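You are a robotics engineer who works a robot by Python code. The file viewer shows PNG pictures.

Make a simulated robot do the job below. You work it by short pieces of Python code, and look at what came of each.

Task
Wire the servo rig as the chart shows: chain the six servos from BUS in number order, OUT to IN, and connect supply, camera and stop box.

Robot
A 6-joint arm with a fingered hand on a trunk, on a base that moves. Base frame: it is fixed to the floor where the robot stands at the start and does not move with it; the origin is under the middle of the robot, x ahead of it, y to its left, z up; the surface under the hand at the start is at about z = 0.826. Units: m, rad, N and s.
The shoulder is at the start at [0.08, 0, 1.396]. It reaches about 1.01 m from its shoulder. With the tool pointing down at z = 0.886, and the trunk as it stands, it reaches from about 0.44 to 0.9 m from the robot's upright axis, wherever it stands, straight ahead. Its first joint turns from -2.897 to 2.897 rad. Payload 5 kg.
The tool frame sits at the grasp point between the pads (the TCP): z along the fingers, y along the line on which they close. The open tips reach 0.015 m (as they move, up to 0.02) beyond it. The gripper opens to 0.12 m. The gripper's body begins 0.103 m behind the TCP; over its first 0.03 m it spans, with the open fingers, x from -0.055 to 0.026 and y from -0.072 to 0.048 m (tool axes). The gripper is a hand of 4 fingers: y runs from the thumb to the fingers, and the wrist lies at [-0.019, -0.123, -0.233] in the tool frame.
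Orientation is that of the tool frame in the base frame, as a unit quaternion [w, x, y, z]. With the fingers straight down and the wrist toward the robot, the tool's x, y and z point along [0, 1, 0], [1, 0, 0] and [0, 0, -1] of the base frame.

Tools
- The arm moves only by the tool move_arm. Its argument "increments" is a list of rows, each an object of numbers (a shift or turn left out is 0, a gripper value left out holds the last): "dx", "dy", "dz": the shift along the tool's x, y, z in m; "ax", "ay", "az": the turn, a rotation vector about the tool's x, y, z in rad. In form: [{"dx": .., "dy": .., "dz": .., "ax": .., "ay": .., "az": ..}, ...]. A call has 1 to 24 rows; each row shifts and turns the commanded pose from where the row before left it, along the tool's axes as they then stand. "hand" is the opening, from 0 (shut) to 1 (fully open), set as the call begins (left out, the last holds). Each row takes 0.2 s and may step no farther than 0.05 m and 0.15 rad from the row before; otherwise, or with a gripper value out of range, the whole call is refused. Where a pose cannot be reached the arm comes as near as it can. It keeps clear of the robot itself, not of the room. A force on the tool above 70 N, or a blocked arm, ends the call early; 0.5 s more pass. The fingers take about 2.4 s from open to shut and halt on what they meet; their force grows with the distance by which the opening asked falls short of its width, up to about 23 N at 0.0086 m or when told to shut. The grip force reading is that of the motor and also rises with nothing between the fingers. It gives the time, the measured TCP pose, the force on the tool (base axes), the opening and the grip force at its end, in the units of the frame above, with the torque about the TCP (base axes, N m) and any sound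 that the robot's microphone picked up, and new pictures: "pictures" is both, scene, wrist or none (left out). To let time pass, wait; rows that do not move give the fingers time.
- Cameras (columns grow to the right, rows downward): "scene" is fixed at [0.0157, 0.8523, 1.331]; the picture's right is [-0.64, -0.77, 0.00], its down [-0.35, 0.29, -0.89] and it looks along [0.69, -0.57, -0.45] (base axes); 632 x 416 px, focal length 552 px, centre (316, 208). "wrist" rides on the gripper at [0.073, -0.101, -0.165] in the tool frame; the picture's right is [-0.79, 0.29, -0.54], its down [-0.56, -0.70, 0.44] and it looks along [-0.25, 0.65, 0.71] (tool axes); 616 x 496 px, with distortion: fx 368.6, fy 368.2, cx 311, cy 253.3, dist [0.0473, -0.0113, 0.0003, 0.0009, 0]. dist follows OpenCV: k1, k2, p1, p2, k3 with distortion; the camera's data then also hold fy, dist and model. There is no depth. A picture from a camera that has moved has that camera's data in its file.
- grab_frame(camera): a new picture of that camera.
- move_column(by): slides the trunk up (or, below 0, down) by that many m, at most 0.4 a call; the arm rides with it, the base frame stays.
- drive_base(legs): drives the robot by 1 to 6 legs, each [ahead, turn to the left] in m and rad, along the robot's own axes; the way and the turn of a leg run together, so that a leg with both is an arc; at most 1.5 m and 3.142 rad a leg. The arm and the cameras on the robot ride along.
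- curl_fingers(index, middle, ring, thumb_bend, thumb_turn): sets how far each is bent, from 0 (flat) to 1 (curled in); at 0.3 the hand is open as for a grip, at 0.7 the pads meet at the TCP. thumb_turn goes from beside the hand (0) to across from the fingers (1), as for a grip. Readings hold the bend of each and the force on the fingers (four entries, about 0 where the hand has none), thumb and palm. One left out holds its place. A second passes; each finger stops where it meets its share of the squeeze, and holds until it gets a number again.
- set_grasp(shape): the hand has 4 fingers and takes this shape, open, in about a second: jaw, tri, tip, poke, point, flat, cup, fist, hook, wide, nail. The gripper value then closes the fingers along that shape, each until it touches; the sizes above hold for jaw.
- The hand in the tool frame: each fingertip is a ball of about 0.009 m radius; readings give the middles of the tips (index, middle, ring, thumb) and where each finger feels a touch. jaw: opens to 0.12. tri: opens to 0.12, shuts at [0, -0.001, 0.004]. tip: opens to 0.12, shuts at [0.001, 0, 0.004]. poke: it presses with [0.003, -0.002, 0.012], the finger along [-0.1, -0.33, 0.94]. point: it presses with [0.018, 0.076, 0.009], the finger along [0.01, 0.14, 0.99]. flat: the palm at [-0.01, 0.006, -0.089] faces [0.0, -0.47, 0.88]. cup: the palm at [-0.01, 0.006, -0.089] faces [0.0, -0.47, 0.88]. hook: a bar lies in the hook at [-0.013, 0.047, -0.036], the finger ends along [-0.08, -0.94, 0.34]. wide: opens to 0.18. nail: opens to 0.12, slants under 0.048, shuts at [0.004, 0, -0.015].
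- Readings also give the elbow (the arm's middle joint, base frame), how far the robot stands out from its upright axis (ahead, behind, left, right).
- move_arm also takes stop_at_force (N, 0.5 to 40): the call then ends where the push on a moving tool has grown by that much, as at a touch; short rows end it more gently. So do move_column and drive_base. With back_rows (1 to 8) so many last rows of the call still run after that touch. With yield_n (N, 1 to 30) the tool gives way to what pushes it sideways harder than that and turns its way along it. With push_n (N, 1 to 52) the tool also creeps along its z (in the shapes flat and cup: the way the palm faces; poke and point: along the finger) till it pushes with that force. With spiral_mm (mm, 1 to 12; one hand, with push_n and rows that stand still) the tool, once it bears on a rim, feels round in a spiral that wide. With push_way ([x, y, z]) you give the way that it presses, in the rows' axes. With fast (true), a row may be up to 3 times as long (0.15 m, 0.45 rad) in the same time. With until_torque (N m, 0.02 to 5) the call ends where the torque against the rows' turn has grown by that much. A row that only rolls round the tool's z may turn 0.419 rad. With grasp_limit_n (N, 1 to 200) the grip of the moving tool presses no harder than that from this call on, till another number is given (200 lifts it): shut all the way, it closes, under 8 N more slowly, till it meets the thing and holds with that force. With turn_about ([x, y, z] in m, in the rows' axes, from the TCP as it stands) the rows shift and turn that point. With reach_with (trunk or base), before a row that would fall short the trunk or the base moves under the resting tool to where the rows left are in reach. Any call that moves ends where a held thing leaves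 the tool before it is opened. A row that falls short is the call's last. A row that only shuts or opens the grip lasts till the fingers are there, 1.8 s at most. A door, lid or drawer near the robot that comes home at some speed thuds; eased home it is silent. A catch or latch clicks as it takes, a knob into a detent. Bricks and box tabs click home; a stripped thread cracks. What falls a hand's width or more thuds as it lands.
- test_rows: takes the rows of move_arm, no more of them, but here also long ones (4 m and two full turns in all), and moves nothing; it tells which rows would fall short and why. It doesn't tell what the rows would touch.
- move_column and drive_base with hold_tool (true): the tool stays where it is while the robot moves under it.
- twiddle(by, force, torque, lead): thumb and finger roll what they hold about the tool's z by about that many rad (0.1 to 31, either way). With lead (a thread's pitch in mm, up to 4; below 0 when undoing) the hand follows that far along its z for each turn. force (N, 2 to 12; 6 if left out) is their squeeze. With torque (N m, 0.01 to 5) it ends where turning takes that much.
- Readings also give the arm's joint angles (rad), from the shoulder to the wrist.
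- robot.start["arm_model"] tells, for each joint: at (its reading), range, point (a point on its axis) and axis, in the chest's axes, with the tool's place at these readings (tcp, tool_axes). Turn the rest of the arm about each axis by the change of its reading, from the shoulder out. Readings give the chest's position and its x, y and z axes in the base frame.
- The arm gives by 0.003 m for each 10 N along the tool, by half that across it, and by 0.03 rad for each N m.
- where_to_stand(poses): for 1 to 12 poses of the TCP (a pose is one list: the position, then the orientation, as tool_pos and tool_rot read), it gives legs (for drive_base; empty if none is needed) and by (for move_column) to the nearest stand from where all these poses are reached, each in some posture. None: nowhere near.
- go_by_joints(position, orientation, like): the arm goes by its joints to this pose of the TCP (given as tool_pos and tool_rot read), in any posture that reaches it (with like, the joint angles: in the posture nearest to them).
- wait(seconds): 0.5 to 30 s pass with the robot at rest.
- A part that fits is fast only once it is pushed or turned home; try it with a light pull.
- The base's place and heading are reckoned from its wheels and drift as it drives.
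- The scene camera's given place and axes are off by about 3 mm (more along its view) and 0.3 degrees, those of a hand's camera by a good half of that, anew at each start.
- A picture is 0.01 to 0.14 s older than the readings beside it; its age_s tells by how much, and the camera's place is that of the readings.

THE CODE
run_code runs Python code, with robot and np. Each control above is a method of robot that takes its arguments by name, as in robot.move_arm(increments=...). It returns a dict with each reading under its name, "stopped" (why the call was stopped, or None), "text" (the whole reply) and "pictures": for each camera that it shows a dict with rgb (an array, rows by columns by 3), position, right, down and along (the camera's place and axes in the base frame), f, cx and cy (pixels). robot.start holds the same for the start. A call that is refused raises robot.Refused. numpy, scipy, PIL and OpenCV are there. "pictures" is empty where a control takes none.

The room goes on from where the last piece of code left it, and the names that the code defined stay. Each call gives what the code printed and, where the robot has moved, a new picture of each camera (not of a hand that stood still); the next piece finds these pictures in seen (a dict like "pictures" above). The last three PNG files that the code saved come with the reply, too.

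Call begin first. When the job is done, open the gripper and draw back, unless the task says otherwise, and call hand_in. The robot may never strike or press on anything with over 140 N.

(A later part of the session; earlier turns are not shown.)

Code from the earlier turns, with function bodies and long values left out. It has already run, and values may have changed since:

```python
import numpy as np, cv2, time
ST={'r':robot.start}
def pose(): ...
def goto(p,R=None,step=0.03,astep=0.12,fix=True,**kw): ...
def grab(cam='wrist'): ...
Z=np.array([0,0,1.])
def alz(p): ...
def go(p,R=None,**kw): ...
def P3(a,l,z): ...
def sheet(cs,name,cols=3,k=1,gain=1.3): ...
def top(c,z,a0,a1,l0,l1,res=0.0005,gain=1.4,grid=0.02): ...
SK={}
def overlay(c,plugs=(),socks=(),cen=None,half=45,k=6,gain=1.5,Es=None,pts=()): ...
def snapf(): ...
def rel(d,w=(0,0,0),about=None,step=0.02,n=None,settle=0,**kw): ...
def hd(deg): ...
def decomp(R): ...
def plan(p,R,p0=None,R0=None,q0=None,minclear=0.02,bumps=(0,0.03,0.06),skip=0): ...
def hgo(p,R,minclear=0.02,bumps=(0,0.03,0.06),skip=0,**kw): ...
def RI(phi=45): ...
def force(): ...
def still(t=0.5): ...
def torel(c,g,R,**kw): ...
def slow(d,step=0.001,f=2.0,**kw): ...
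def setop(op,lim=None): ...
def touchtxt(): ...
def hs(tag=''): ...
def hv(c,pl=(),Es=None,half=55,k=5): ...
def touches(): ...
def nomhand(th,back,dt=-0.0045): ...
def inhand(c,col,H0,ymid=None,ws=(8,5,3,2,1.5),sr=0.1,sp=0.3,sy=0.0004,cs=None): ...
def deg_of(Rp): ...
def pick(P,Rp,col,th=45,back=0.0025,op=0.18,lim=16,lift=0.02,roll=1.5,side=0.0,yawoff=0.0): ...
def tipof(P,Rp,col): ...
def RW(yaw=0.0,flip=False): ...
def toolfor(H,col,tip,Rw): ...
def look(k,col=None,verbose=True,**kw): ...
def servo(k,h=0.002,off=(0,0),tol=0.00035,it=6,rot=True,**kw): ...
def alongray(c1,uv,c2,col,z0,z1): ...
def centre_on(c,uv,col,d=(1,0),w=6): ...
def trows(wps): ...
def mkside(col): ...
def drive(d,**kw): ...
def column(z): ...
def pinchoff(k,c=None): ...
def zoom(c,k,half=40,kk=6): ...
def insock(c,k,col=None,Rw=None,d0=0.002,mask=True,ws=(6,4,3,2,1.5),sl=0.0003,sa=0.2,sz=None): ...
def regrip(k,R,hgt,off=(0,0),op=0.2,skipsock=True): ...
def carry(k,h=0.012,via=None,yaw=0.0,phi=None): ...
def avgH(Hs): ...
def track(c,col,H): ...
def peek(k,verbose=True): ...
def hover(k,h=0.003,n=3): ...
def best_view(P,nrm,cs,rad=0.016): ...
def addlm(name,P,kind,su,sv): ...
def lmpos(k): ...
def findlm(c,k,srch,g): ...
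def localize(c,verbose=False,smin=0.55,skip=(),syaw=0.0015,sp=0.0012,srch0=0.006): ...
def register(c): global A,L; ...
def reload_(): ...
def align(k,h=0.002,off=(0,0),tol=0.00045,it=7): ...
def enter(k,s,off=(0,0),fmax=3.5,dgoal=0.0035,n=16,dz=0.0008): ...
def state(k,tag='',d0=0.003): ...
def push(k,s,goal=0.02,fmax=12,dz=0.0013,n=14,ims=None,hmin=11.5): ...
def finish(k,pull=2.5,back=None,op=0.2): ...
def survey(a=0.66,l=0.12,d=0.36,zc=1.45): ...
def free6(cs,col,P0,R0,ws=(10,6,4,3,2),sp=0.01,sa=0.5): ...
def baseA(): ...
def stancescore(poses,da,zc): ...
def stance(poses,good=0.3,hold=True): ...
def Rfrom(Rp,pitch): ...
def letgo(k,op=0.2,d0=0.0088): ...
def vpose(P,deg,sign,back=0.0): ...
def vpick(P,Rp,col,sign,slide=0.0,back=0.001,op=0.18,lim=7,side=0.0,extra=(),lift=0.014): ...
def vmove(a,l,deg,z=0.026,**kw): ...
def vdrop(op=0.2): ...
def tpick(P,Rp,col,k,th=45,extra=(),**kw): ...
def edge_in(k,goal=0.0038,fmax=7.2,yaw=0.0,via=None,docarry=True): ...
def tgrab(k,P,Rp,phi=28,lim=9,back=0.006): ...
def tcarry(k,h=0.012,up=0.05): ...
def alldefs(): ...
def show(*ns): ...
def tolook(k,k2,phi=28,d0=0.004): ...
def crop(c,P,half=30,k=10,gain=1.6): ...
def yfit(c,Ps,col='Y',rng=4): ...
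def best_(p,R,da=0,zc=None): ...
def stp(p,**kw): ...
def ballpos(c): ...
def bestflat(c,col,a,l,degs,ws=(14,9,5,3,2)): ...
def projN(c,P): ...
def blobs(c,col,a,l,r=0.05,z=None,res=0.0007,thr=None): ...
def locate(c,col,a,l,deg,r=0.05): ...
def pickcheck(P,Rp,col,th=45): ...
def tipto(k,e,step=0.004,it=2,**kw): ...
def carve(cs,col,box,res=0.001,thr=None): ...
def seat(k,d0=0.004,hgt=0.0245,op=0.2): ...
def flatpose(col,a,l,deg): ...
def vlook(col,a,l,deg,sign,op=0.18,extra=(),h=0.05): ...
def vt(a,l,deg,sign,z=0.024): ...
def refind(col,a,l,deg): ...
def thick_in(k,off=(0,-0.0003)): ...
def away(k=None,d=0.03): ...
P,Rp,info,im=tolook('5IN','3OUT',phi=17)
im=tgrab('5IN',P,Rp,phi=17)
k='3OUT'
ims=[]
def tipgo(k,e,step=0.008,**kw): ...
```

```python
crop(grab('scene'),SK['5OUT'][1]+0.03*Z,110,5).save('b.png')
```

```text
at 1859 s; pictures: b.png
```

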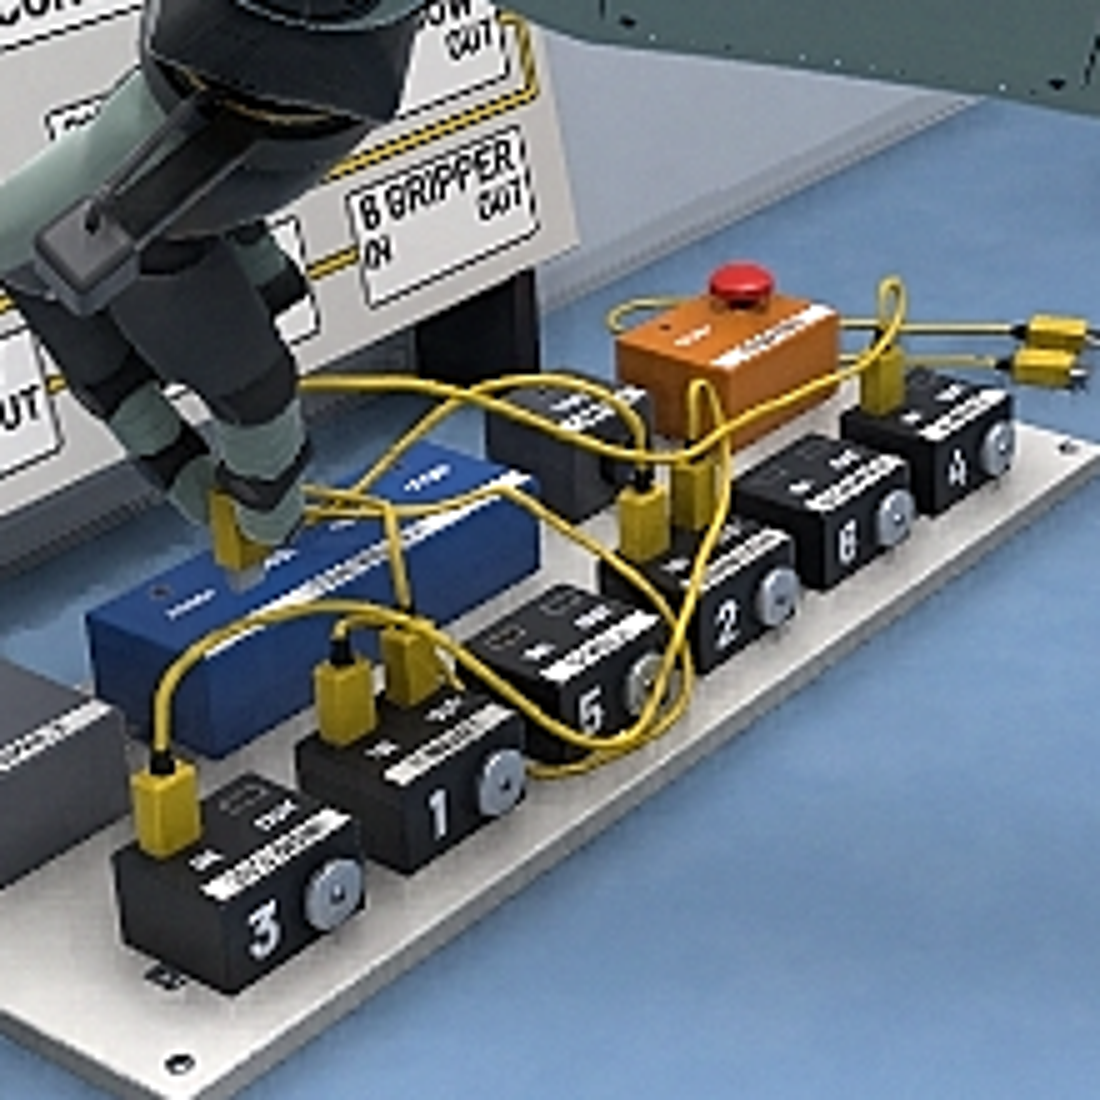

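```python
ims=[]
for e in ((0.026,-0.014,0.036),(0.024,-0.002,0.016),(0.010,0,0.012),(0.0,0,0.011)):
    F=tipgo(k,e,step=0.005,stop_at_force=2.5); ims.append(crop(snapf(),SK[k][1]+0.02*Z,110,2))
    if np.linalg.norm(F)>1.8: break
register(snapf()); o=look(k,sp=0.1); sheet(ims+[o['im']],'c.png'); crop(grab('scene'),SK['5OUT'][1]+0.03*Z,110,4).save('b.png')
```

```text
at (0.026, -0.014, 0.036) F [-0.1 -0.8 -0.3] []
at (0.024, -0.002, 0.016) F [-0.  -0.3 -0.2] []
at (0.01, 0, 0.012) F [ 0.5 -0.6 -0.1] []
at (0.0, 0, 0.011) F [ 0.  -0.7  0.1] []
loc [-1.1 -0.6 -0.1] rot [-1.3  0.7  0.9] sd [0.11 0.09 0.17] n 18 med err 0.10 max 0.26
3OUT tip-socket (A,L,Z) [-2.67  0.91  9.4 ] tilt [ 2.4  1.1 -0.9] | socks 18 sd [0.11 0.09 0.16] | in hand: centre [ 1.3 -0.1 12. ] pitch 69.9 w [-0.043 -0.999 -0.013] pinch at(n,w,t) [-7.   0.   1.6] n=37 med 0.11 inl 1.00
at 1867 s; pictures: scene, wrist, c.png, b.png
```

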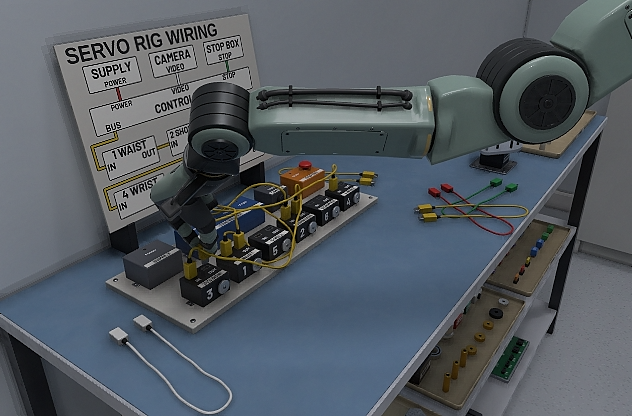

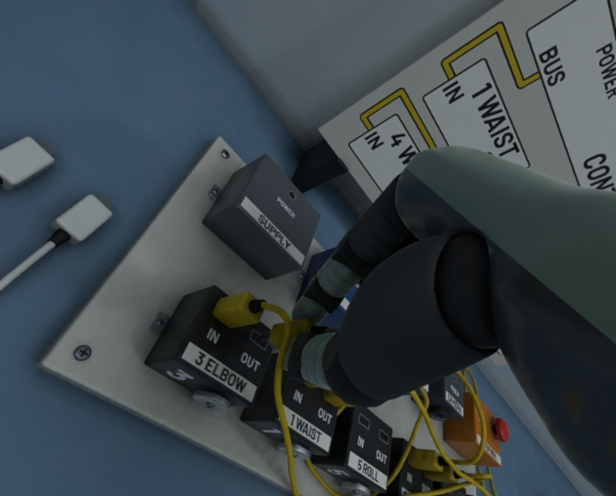

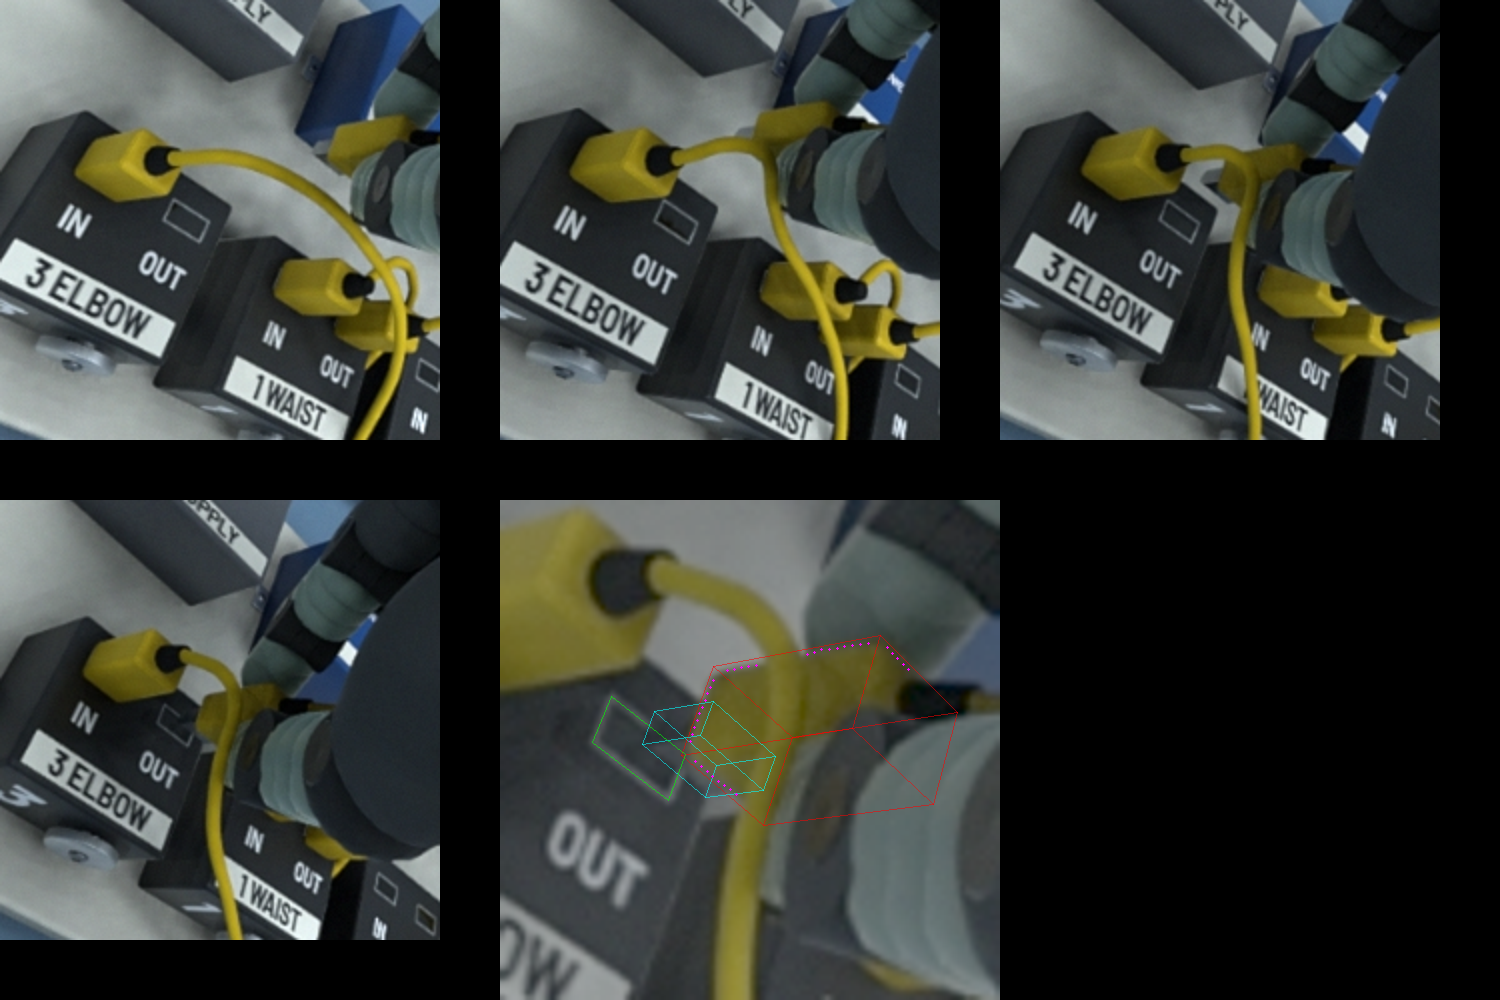

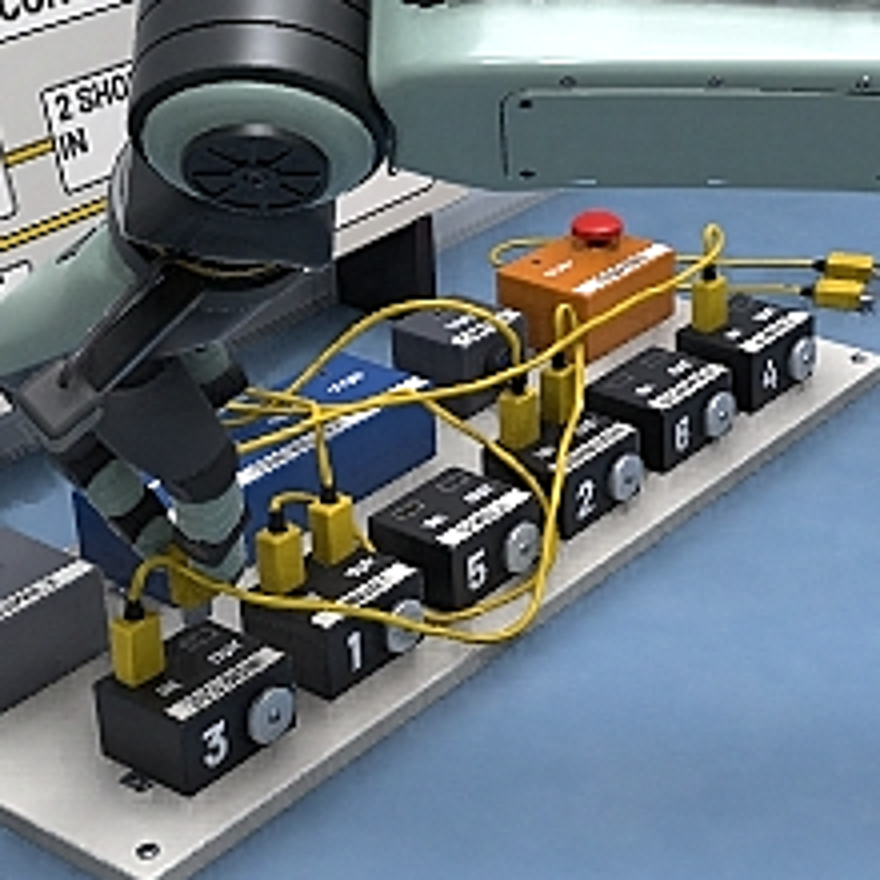

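```python
ST['heard']=[]; o=hover(k); s=align(k,off=(0,-0.0002)); s=enter(k,s,off=(0,-0.0002)); ims=[o['im']]+s['ims'][-2:]
if s['st']=='in':
    setop(0,12); s=state(k,d0=-s['e'][2]); print(*ST['log']); ims.append(s['im'])
sheet(ims,'a.png')
```

```text
3OUT tip-socket (A,L,Z) [0.73 0.03 2.77] tilt [ 0.2  1.1 -1. ] | socks 17 sd [0.1  0.1  0.14] | in hand: centre [ 1.1 -0.3 11.7] pitch 68.6 w [-0.052 -0.998 -0.035] pinch at(n,w,t) [-7.   0.   1.8] n=36 med 0.15 inl 1.00
enter: in steps 8 tip [ 0.4 -0.3 -2. ] F [ 0.1 -0.7  4.1]
  pinch [ 1.   1.6 27.2] on plug [-8.2  2.   4.3] F [ 0.3 -0.7  4.5] ff 13.2 depth 3.3 lean 7 -6 yaw 1 n=37
at 1886 s; pictures: scene, wrist, a.png
```

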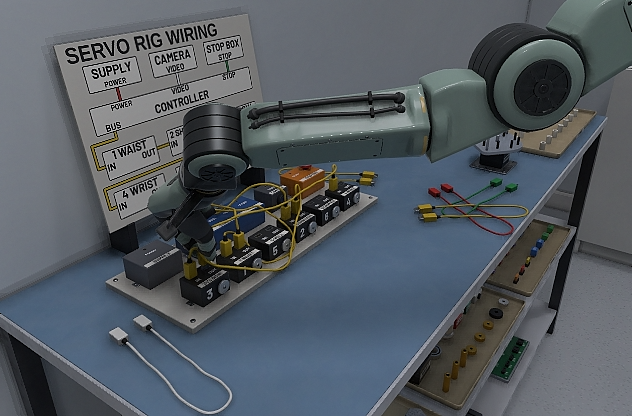

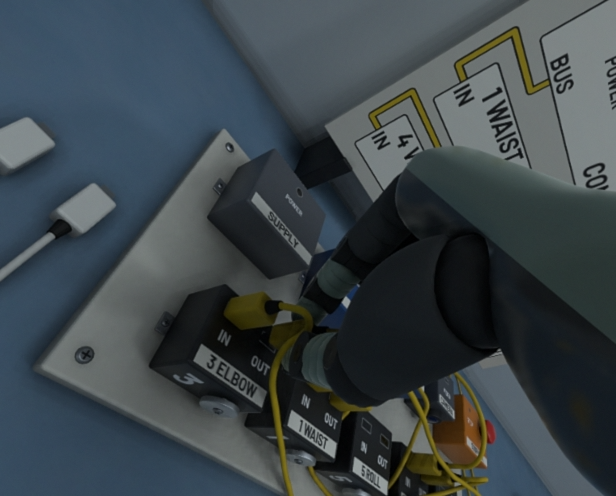

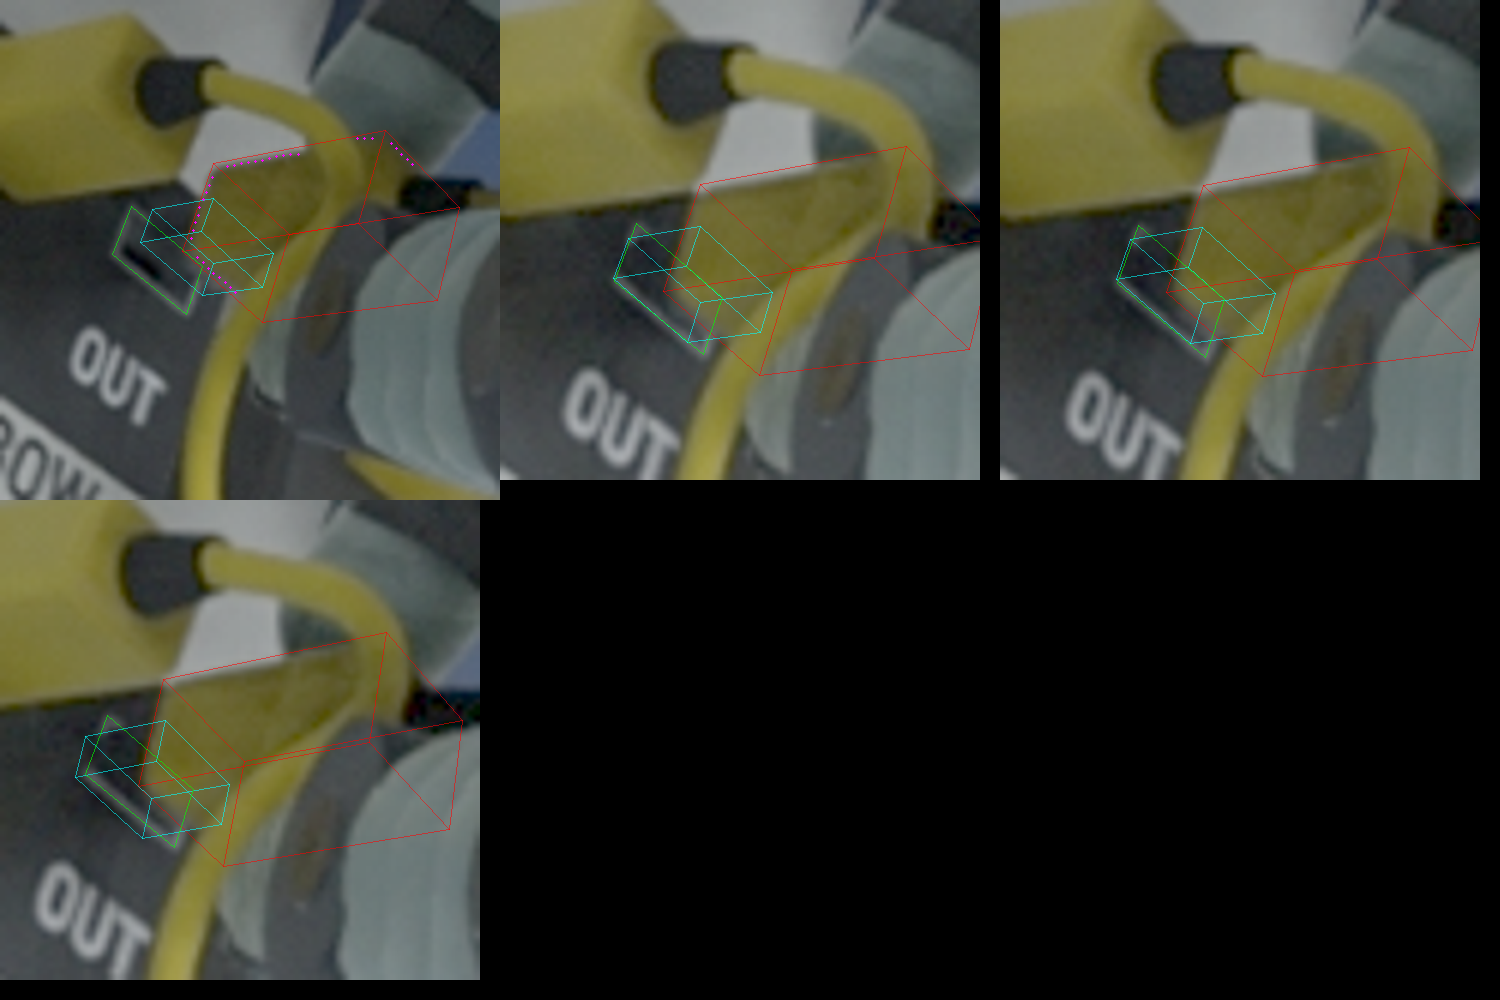

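```python
lib26='''
def push2(k,ref,fmax=13,dz=0.0012,n=14,d0=0.002,hmin=12):
    snap=False; ims=[]; tr=[]; pinch(3,True); e,c=pinchoff(k); F=still()
    for i in range(n):
        ST['heard']=[]; lat=np.clip((np.array(ref)-e[:2])*0.0006,-0.001,0.001)
        down=-dz if F[2]<fmax and (np.abs(np.array(ref)-e[:2]).max()<1.8 or F[2]<4) else 0
        rel(P3(lat[0],lat[1],down),n=3,settle=1); F=still(); pinch(2); e,c=pinchoff(k)
        P,Rp,info=insock(c,k,d0=d0,sa=0.02); d0=info['x'][0]
        ims.append(overlay(c,[(P,Rp,ST['col'])],[k],cen=(285,335),half=40,k=6,gain=2.2)); print('  pinch',e.round(1),'F',alz(F).round(1),'depth %.1f n %d'%(d0*1000,info['n']))
        if snap: break
        if any('snap' in h for h in ST['heard']): snap=True
        if e[2]<hmin or F[2]>fmax+4: break
    return snap,ims
'''
exec(lib26)
snap,ims=push2(k,(0.3,1.2),n=12); print(snap); sheet(ims[-3:],'a.png')
```

```text
pinch [ 1.4  1.5 26.8] F [ 0.5 -1.1  5.7] depth 1.3 n 37
  pinch [ 1.2  1.2 26.5] F [ 0.7 -0.7  7.1] depth 1.4 n 37
  pinch [ 1.2  1.7 26.5] F [ 0.2 -1.6  8.5] depth 1.4 n 35
  pinch [ 1.1  1.1 26.3] F [ 0.9 -1.5 10. ] depth 1.3 n 36
  pinch [ 0.5  1.1 26.1] F [ 1.9 -1.8 11.8] depth 1.5 n 37
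  pinch [ 0.3  1.3 25.8] F [ 1.5 -2.4 12.6] depth 1.7 n 38
  pinch [ 0.4  1.6 25.4] F [ 1.5 -2.4 13.8] depth 1.7 n 38
  pinch [ 0.9  0.9 25.1] F [ 1.  -2.3 13.6] depth 1.3 n 37
  pinch [ 0.3  0.1 24.5] F [ 1.9 -2.7 13.8] depth 1.3 n 39
  pinch [ 0.4  0.1 24.6] F [ 1.8 -2.3 13.4] depth 1.3 n 40
  pinch [ 0.4 -0.1 24.6] F [ 1.7 -2.2 13.6] depth 1.5 n 39
  pinch [ 0.8  1.1 24.9] F [ 1.9 -3.  12.9] depth 1.5 n 38
False
at 1912 s; pictures: scene, wrist, a.png
```

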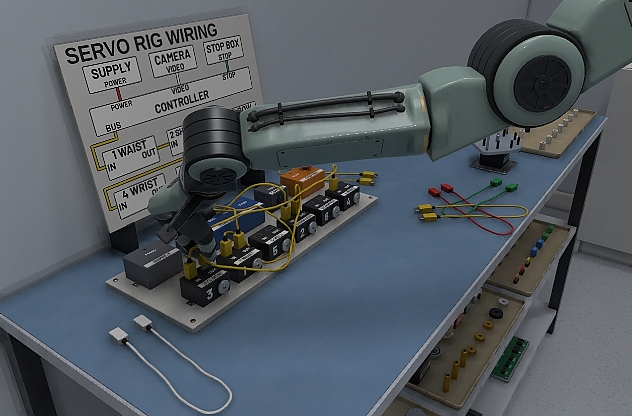

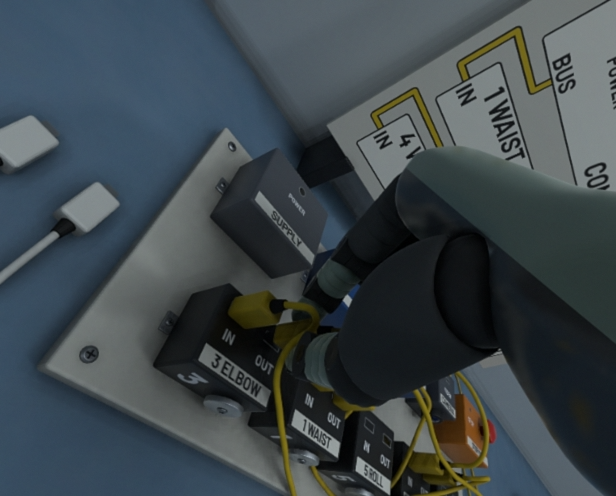

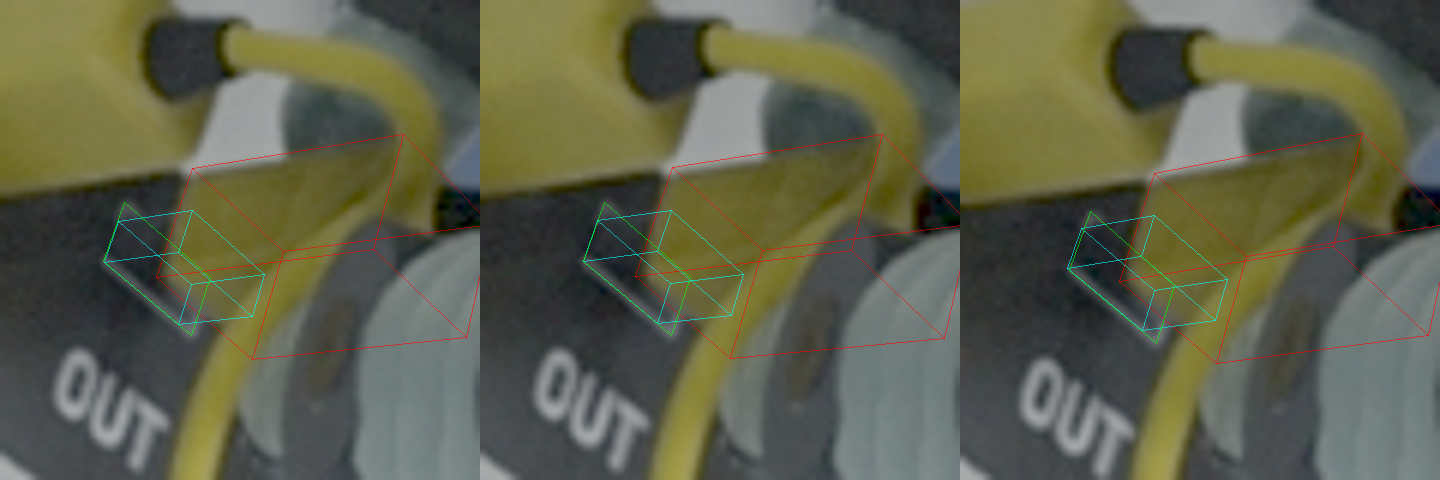

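```python
c,li=localize(snapf(),skip=(k,))
for sa,sl in ((0.02,0.001),(0.1,0.0003),(0.1,0.001)):
    P,Rp,info=insock(c,k,d0=0.0015,sa=sa,sl=sl); print(info['txt'])
im0=crop(c,SK[k][1]+0.008*Z,40,8,2.4)
unload(); rel(0.006*Z,step=0.002); still(); o=look(k,sp=0.1,np_=5); hs('up')
sheet([im0,o['im'],crop(o['c'],SK[k][1]+0.008*Z,40,8,2.4)],'a.png')
```

```text
depth 1.9 off [ 0.2 -0.3] top leans (A,L) 1.0 0.2 yaw 0.5 sd [0.9 0.8 1. ] n=39 med 0.21
depth 2.5 off [-0. -0.] top leans (A,L) 4.1 -3.5 yaw 4.0 sd [2.6 2.  2.4] n=37 med 0.25
depth 2.7 off [ 0.1 -0.3] top leans (A,L) 4.0 -3.1 yaw 3.0 sd [2.4 1.9 2.3] n=37 med 0.19
3OUT tip-socket (A,L,Z) [-0.66 -1.01  3.59] tilt [3.5 2.9 0.6] | socks 19 sd [0.1  0.1  0.14] | in hand: centre [ 0.5 -0.  11.2] pitch 65.2 w [-0.089 -0.995 -0.051] pinch at(n,w,t) [-6.2  0.   1.4] n=38 med 0.21 inl 1.00
up z 0.9037 F [-0.1 -0.1 -0.3] ff [13.1, 0.0, 0.1, 13.1] w 0.0008 tips [0.0025, 0.0124, 0.0062] [-0.0013, -0.013, 0.0047] ['touch: [[0.0009, 0.0063, 0.0064], -, -, [-0.0022, -0.0058, 0.0038]]']
at 1920 s; pictures: scene, wrist, a.png
```

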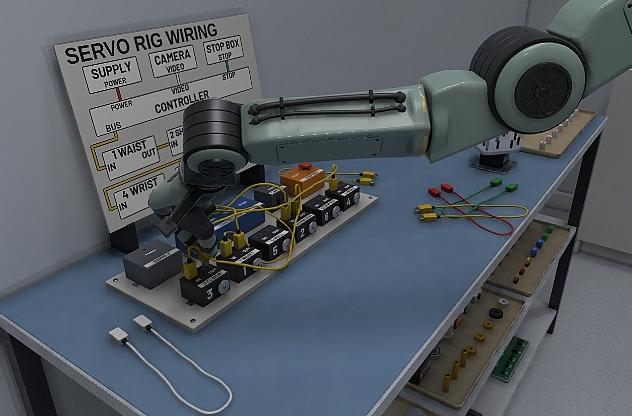

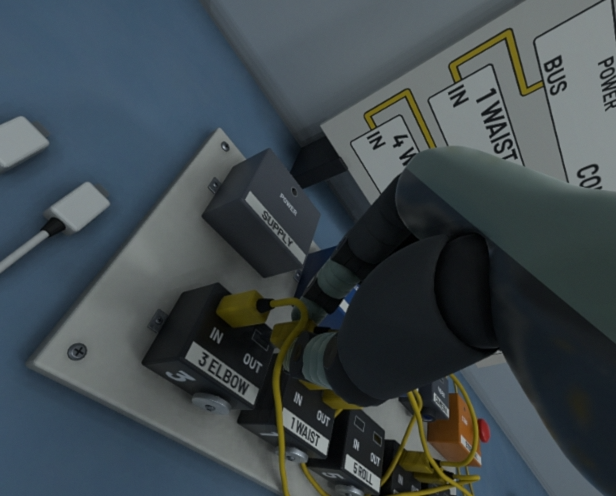

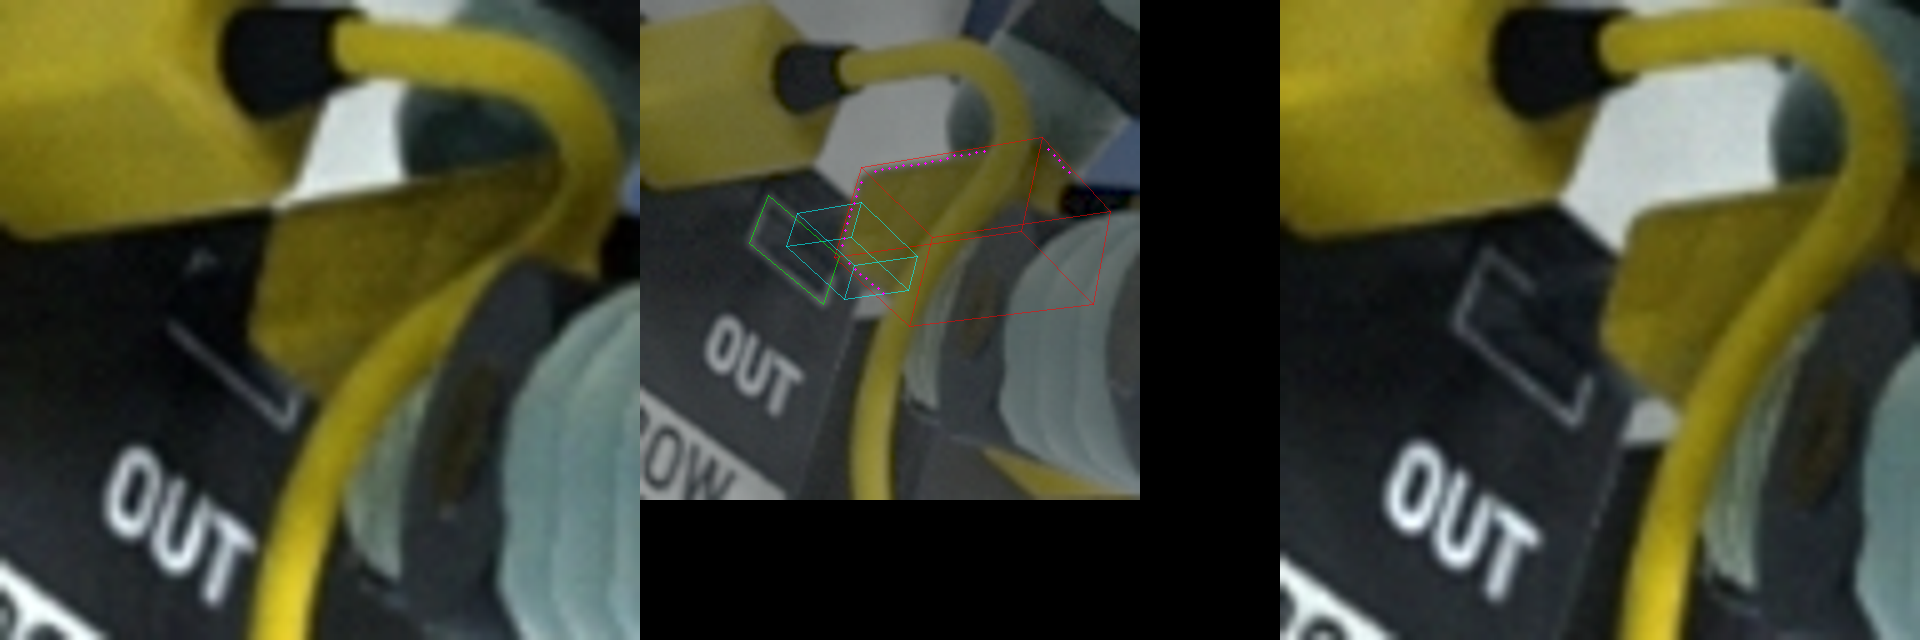

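```python
ST['H']=o['H']; tipw=tipof(o['P'],o['Rp'],'Ys'); w=alz(o['w'])
rel(0.001*Z,-P3(w[0]+0.015,w[1]*0.5,0),about=pose()[0]+(tipw-o['c']['tool'][0]),step=0.004,settle=2)
Hs=[look(k,sp=0.06,np_=4)['H'] for i in range(2)]; ST['H']=avgH(Hs)
off=(0.0001,-0.0010); s=align(k,off=off); s=enter(k,s,off=off); ims=[crop(s['c'],SK[k][1]+0.006*Z,30,8,2.6)]+s['ims'][-3:]
pinch(3,True); e,c=pinchoff(k); print(e.round(1)); sheet(ims,'a.png')
```

```text
3OUT tip-socket (A,L,Z) [-1.08 -0.23  4.25] tilt [0.4 2.  1.6] | socks 19 sd [0.11 0.11 0.14] | in hand: centre [ 0.5 -0.2 10.9] pitch 64.0 w [-0.11  -0.993 -0.05 ] pinch at(n,w,t) [-5.8  0.   1.5] n=42 med 0.16 inl 0.98
3OUT tip-socket (A,L,Z) [-1.01 -0.29  4.37] tilt [-0.6  1.5  2. ] | socks 19 sd [0.11 0.11 0.14] | in hand: centre [ 0.6 -0.3 10.7] pitch 64.9 w [-0.113 -0.993 -0.04 ] pinch at(n,w,t) [-5.6  0.   1.4] n=41 med 0.18 inl 1.00
enter: in steps 11 tip [-0.1 -1.1 -3.2] F [ 0.7 -1.1  3.6]
[ 0.3  0.5 24.6]
at 1940 s; pictures: scene, wrist, a.png
```

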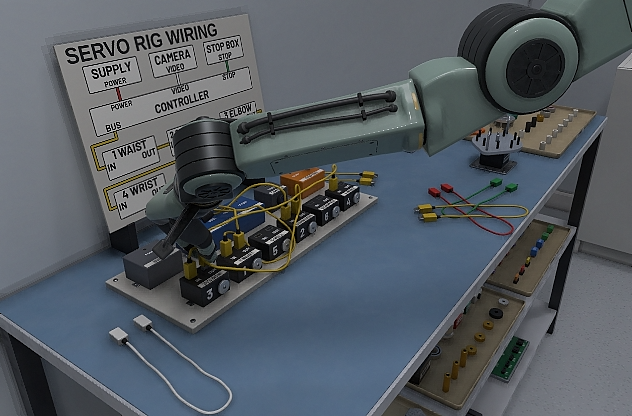

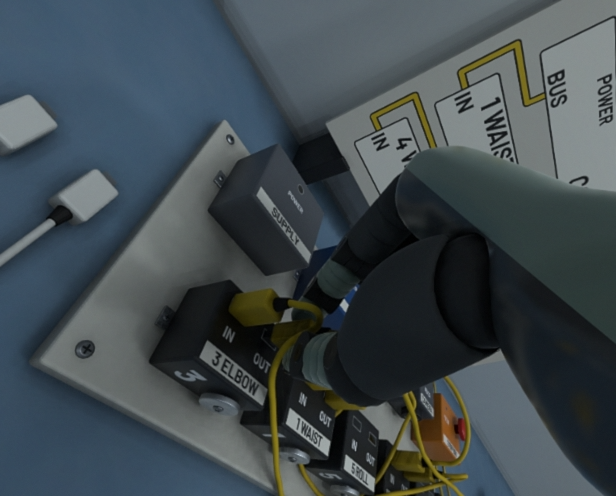

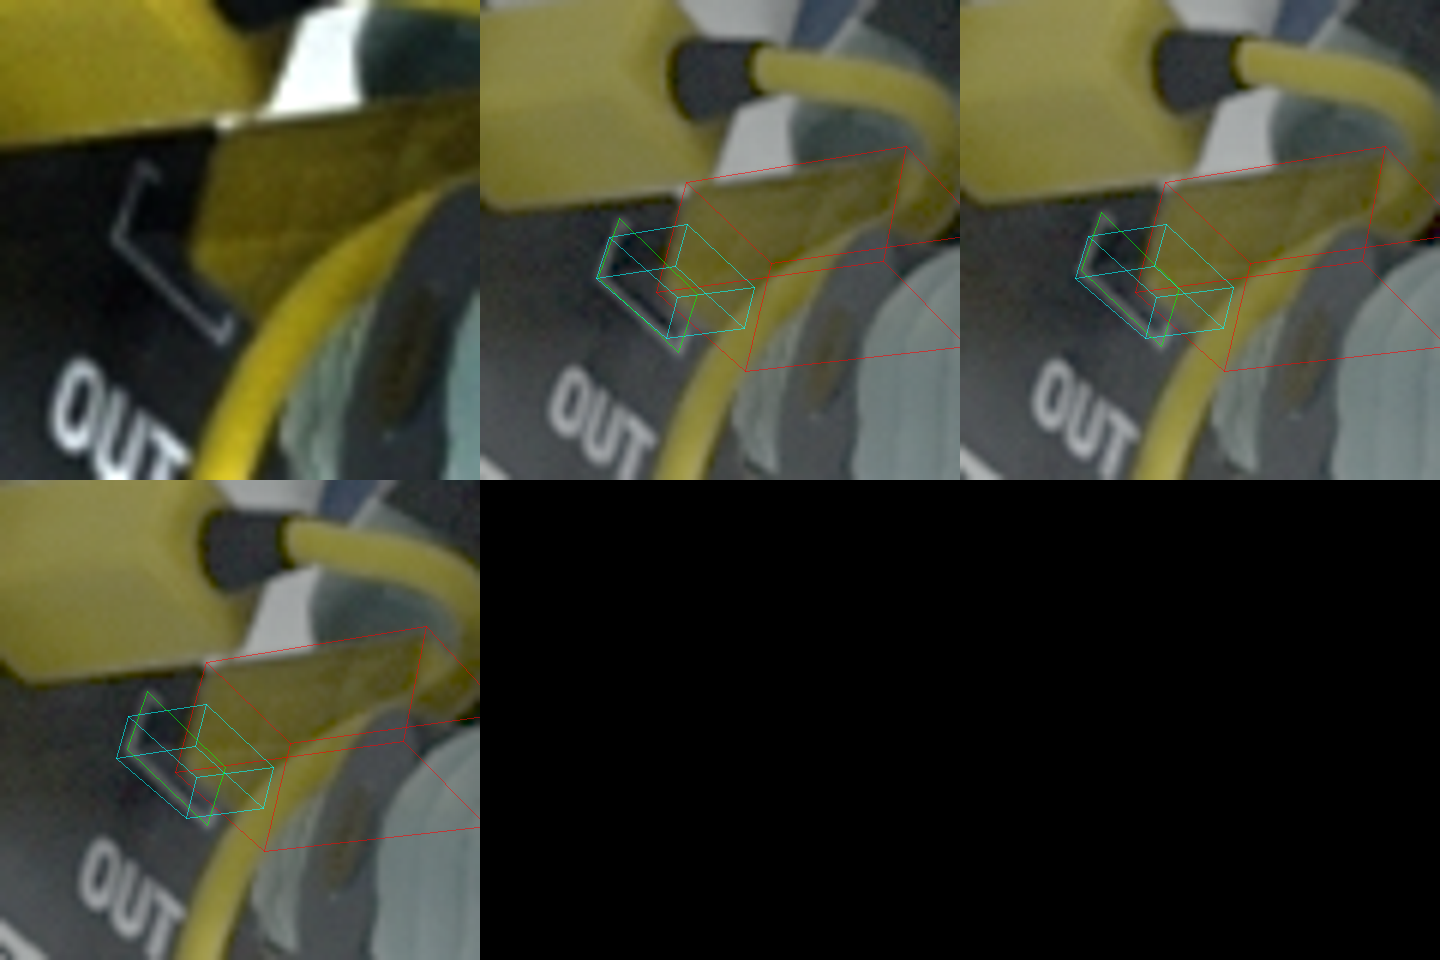

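```python
snap,ims=push2(k,(0.2,0.7),n=12,d0=0.003); print(snap); sheet(ims[-3:],'a.png')
```

```text
pinch [ 0.4  0.5 24.4] F [ 1.3 -0.7  3.4] depth 2.4 n 37
  pinch [ 0.1  0.2 23.9] F [ 1.7 -0.3  4.2] depth 2.7 n 37
  pinch [-0.   1.1 23.7] F [ 2.  -1.6  5.2] depth 3.1 n 37
  pinch [ 0.2  1.  23.4] F [ 1.7 -1.6  7. ] depth 3.0 n 36
  pinch [ 0.7  1.8 22.9] F [ 0.3 -0.6  8.8] depth 3.6 n 34
  pinch [ 0.4  1.  22. ] F [ 1.  -0.4  8.7] depth 4.3 n 37
  pinch [ 0.4  0.5 21.7] F [ 0.7 -0.3  9.5] depth 4.6 n 37
  pinch [ 0.2  0.8 20.9] F [ 1.8 -0.7 11.4] depth 5.3 n 37
  >> heard: snap
  pinch [ 0.1  0.9 17.3] F [ 1.7 -0.6  7.8] depth 9.0 n 29
  pinch [ 0.2  0.3 16.8] F [ 1.7 -0.1  8.5] depth 9.2 n 32
True
at 1962 s; pictures: scene, wrist, a.png
```

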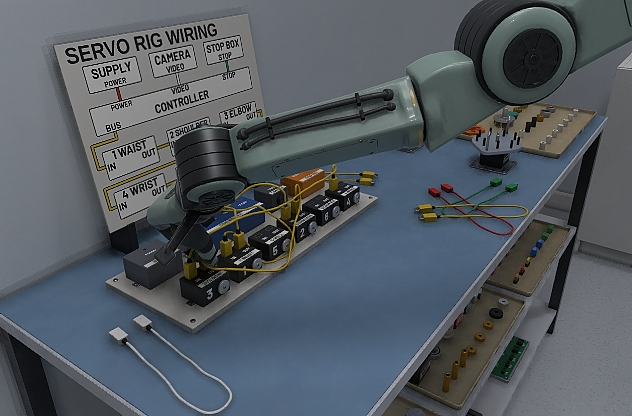

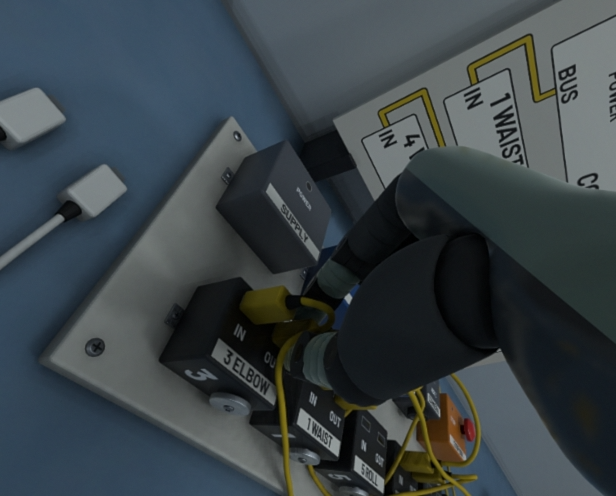

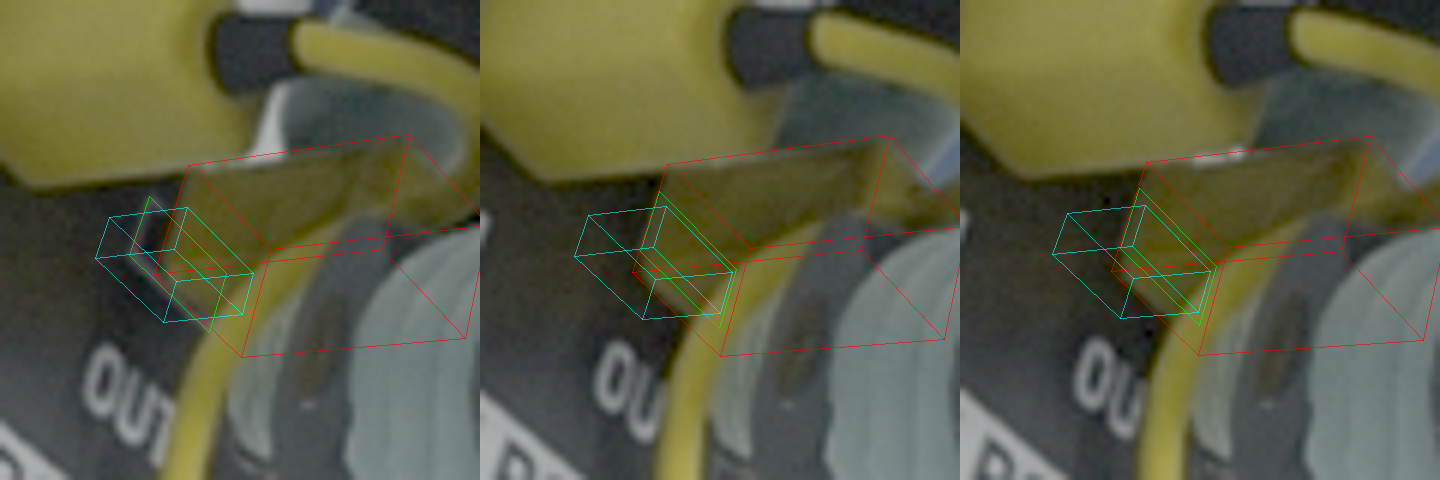

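```python
ST['heard']=[]
im,info=letgo(k,op=0.18); ims=[im]
away(k); still(); c,li=localize(snapf(),skip=(k,)); P,Rp,info=insock(c,k,d0=0.0088,sa=0.1); print(info['txt']); ims.append(overlay(c,[(P,Rp,'Ys')],[k],half=60,k=4,gain=2)); ST['centred']=False
rel(0.04*Z,step=0.012); c=survey(0.76,0.10,0.38); print(ST['heard'])
sheet(ims,'a.png'); top(c,0.866,0.62,0.95,-0.08,0.42,res=0.0005).save('b.png'); crop(grab('scene'),SK['5OUT'][1]+0.03*Z,110,5).save('c.png')
```

```text
released: depth 8.9 off [-0.1 -0.1] top leans (A,L) -1.4 -0.1 yaw 3.7 sd [1.4 0.9 2.1] n=30 med 0.09 F [-0.  -0.   0.2]
depth 9.4 off [-0.  -0.1] top leans (A,L) -0.3 -1.1 yaw 5.1 sd [1.2 0.6 0.9] n=45 med 0.10
loc [-0.2  1.6 -0. ] rot [-0.2  0.1 -1.3] sd [0.18 0.14 0.25] n 28 med err 0.10 max 0.47
[]
at 1975 s; pictures: scene, wrist, a.png, b.png, c.png
```

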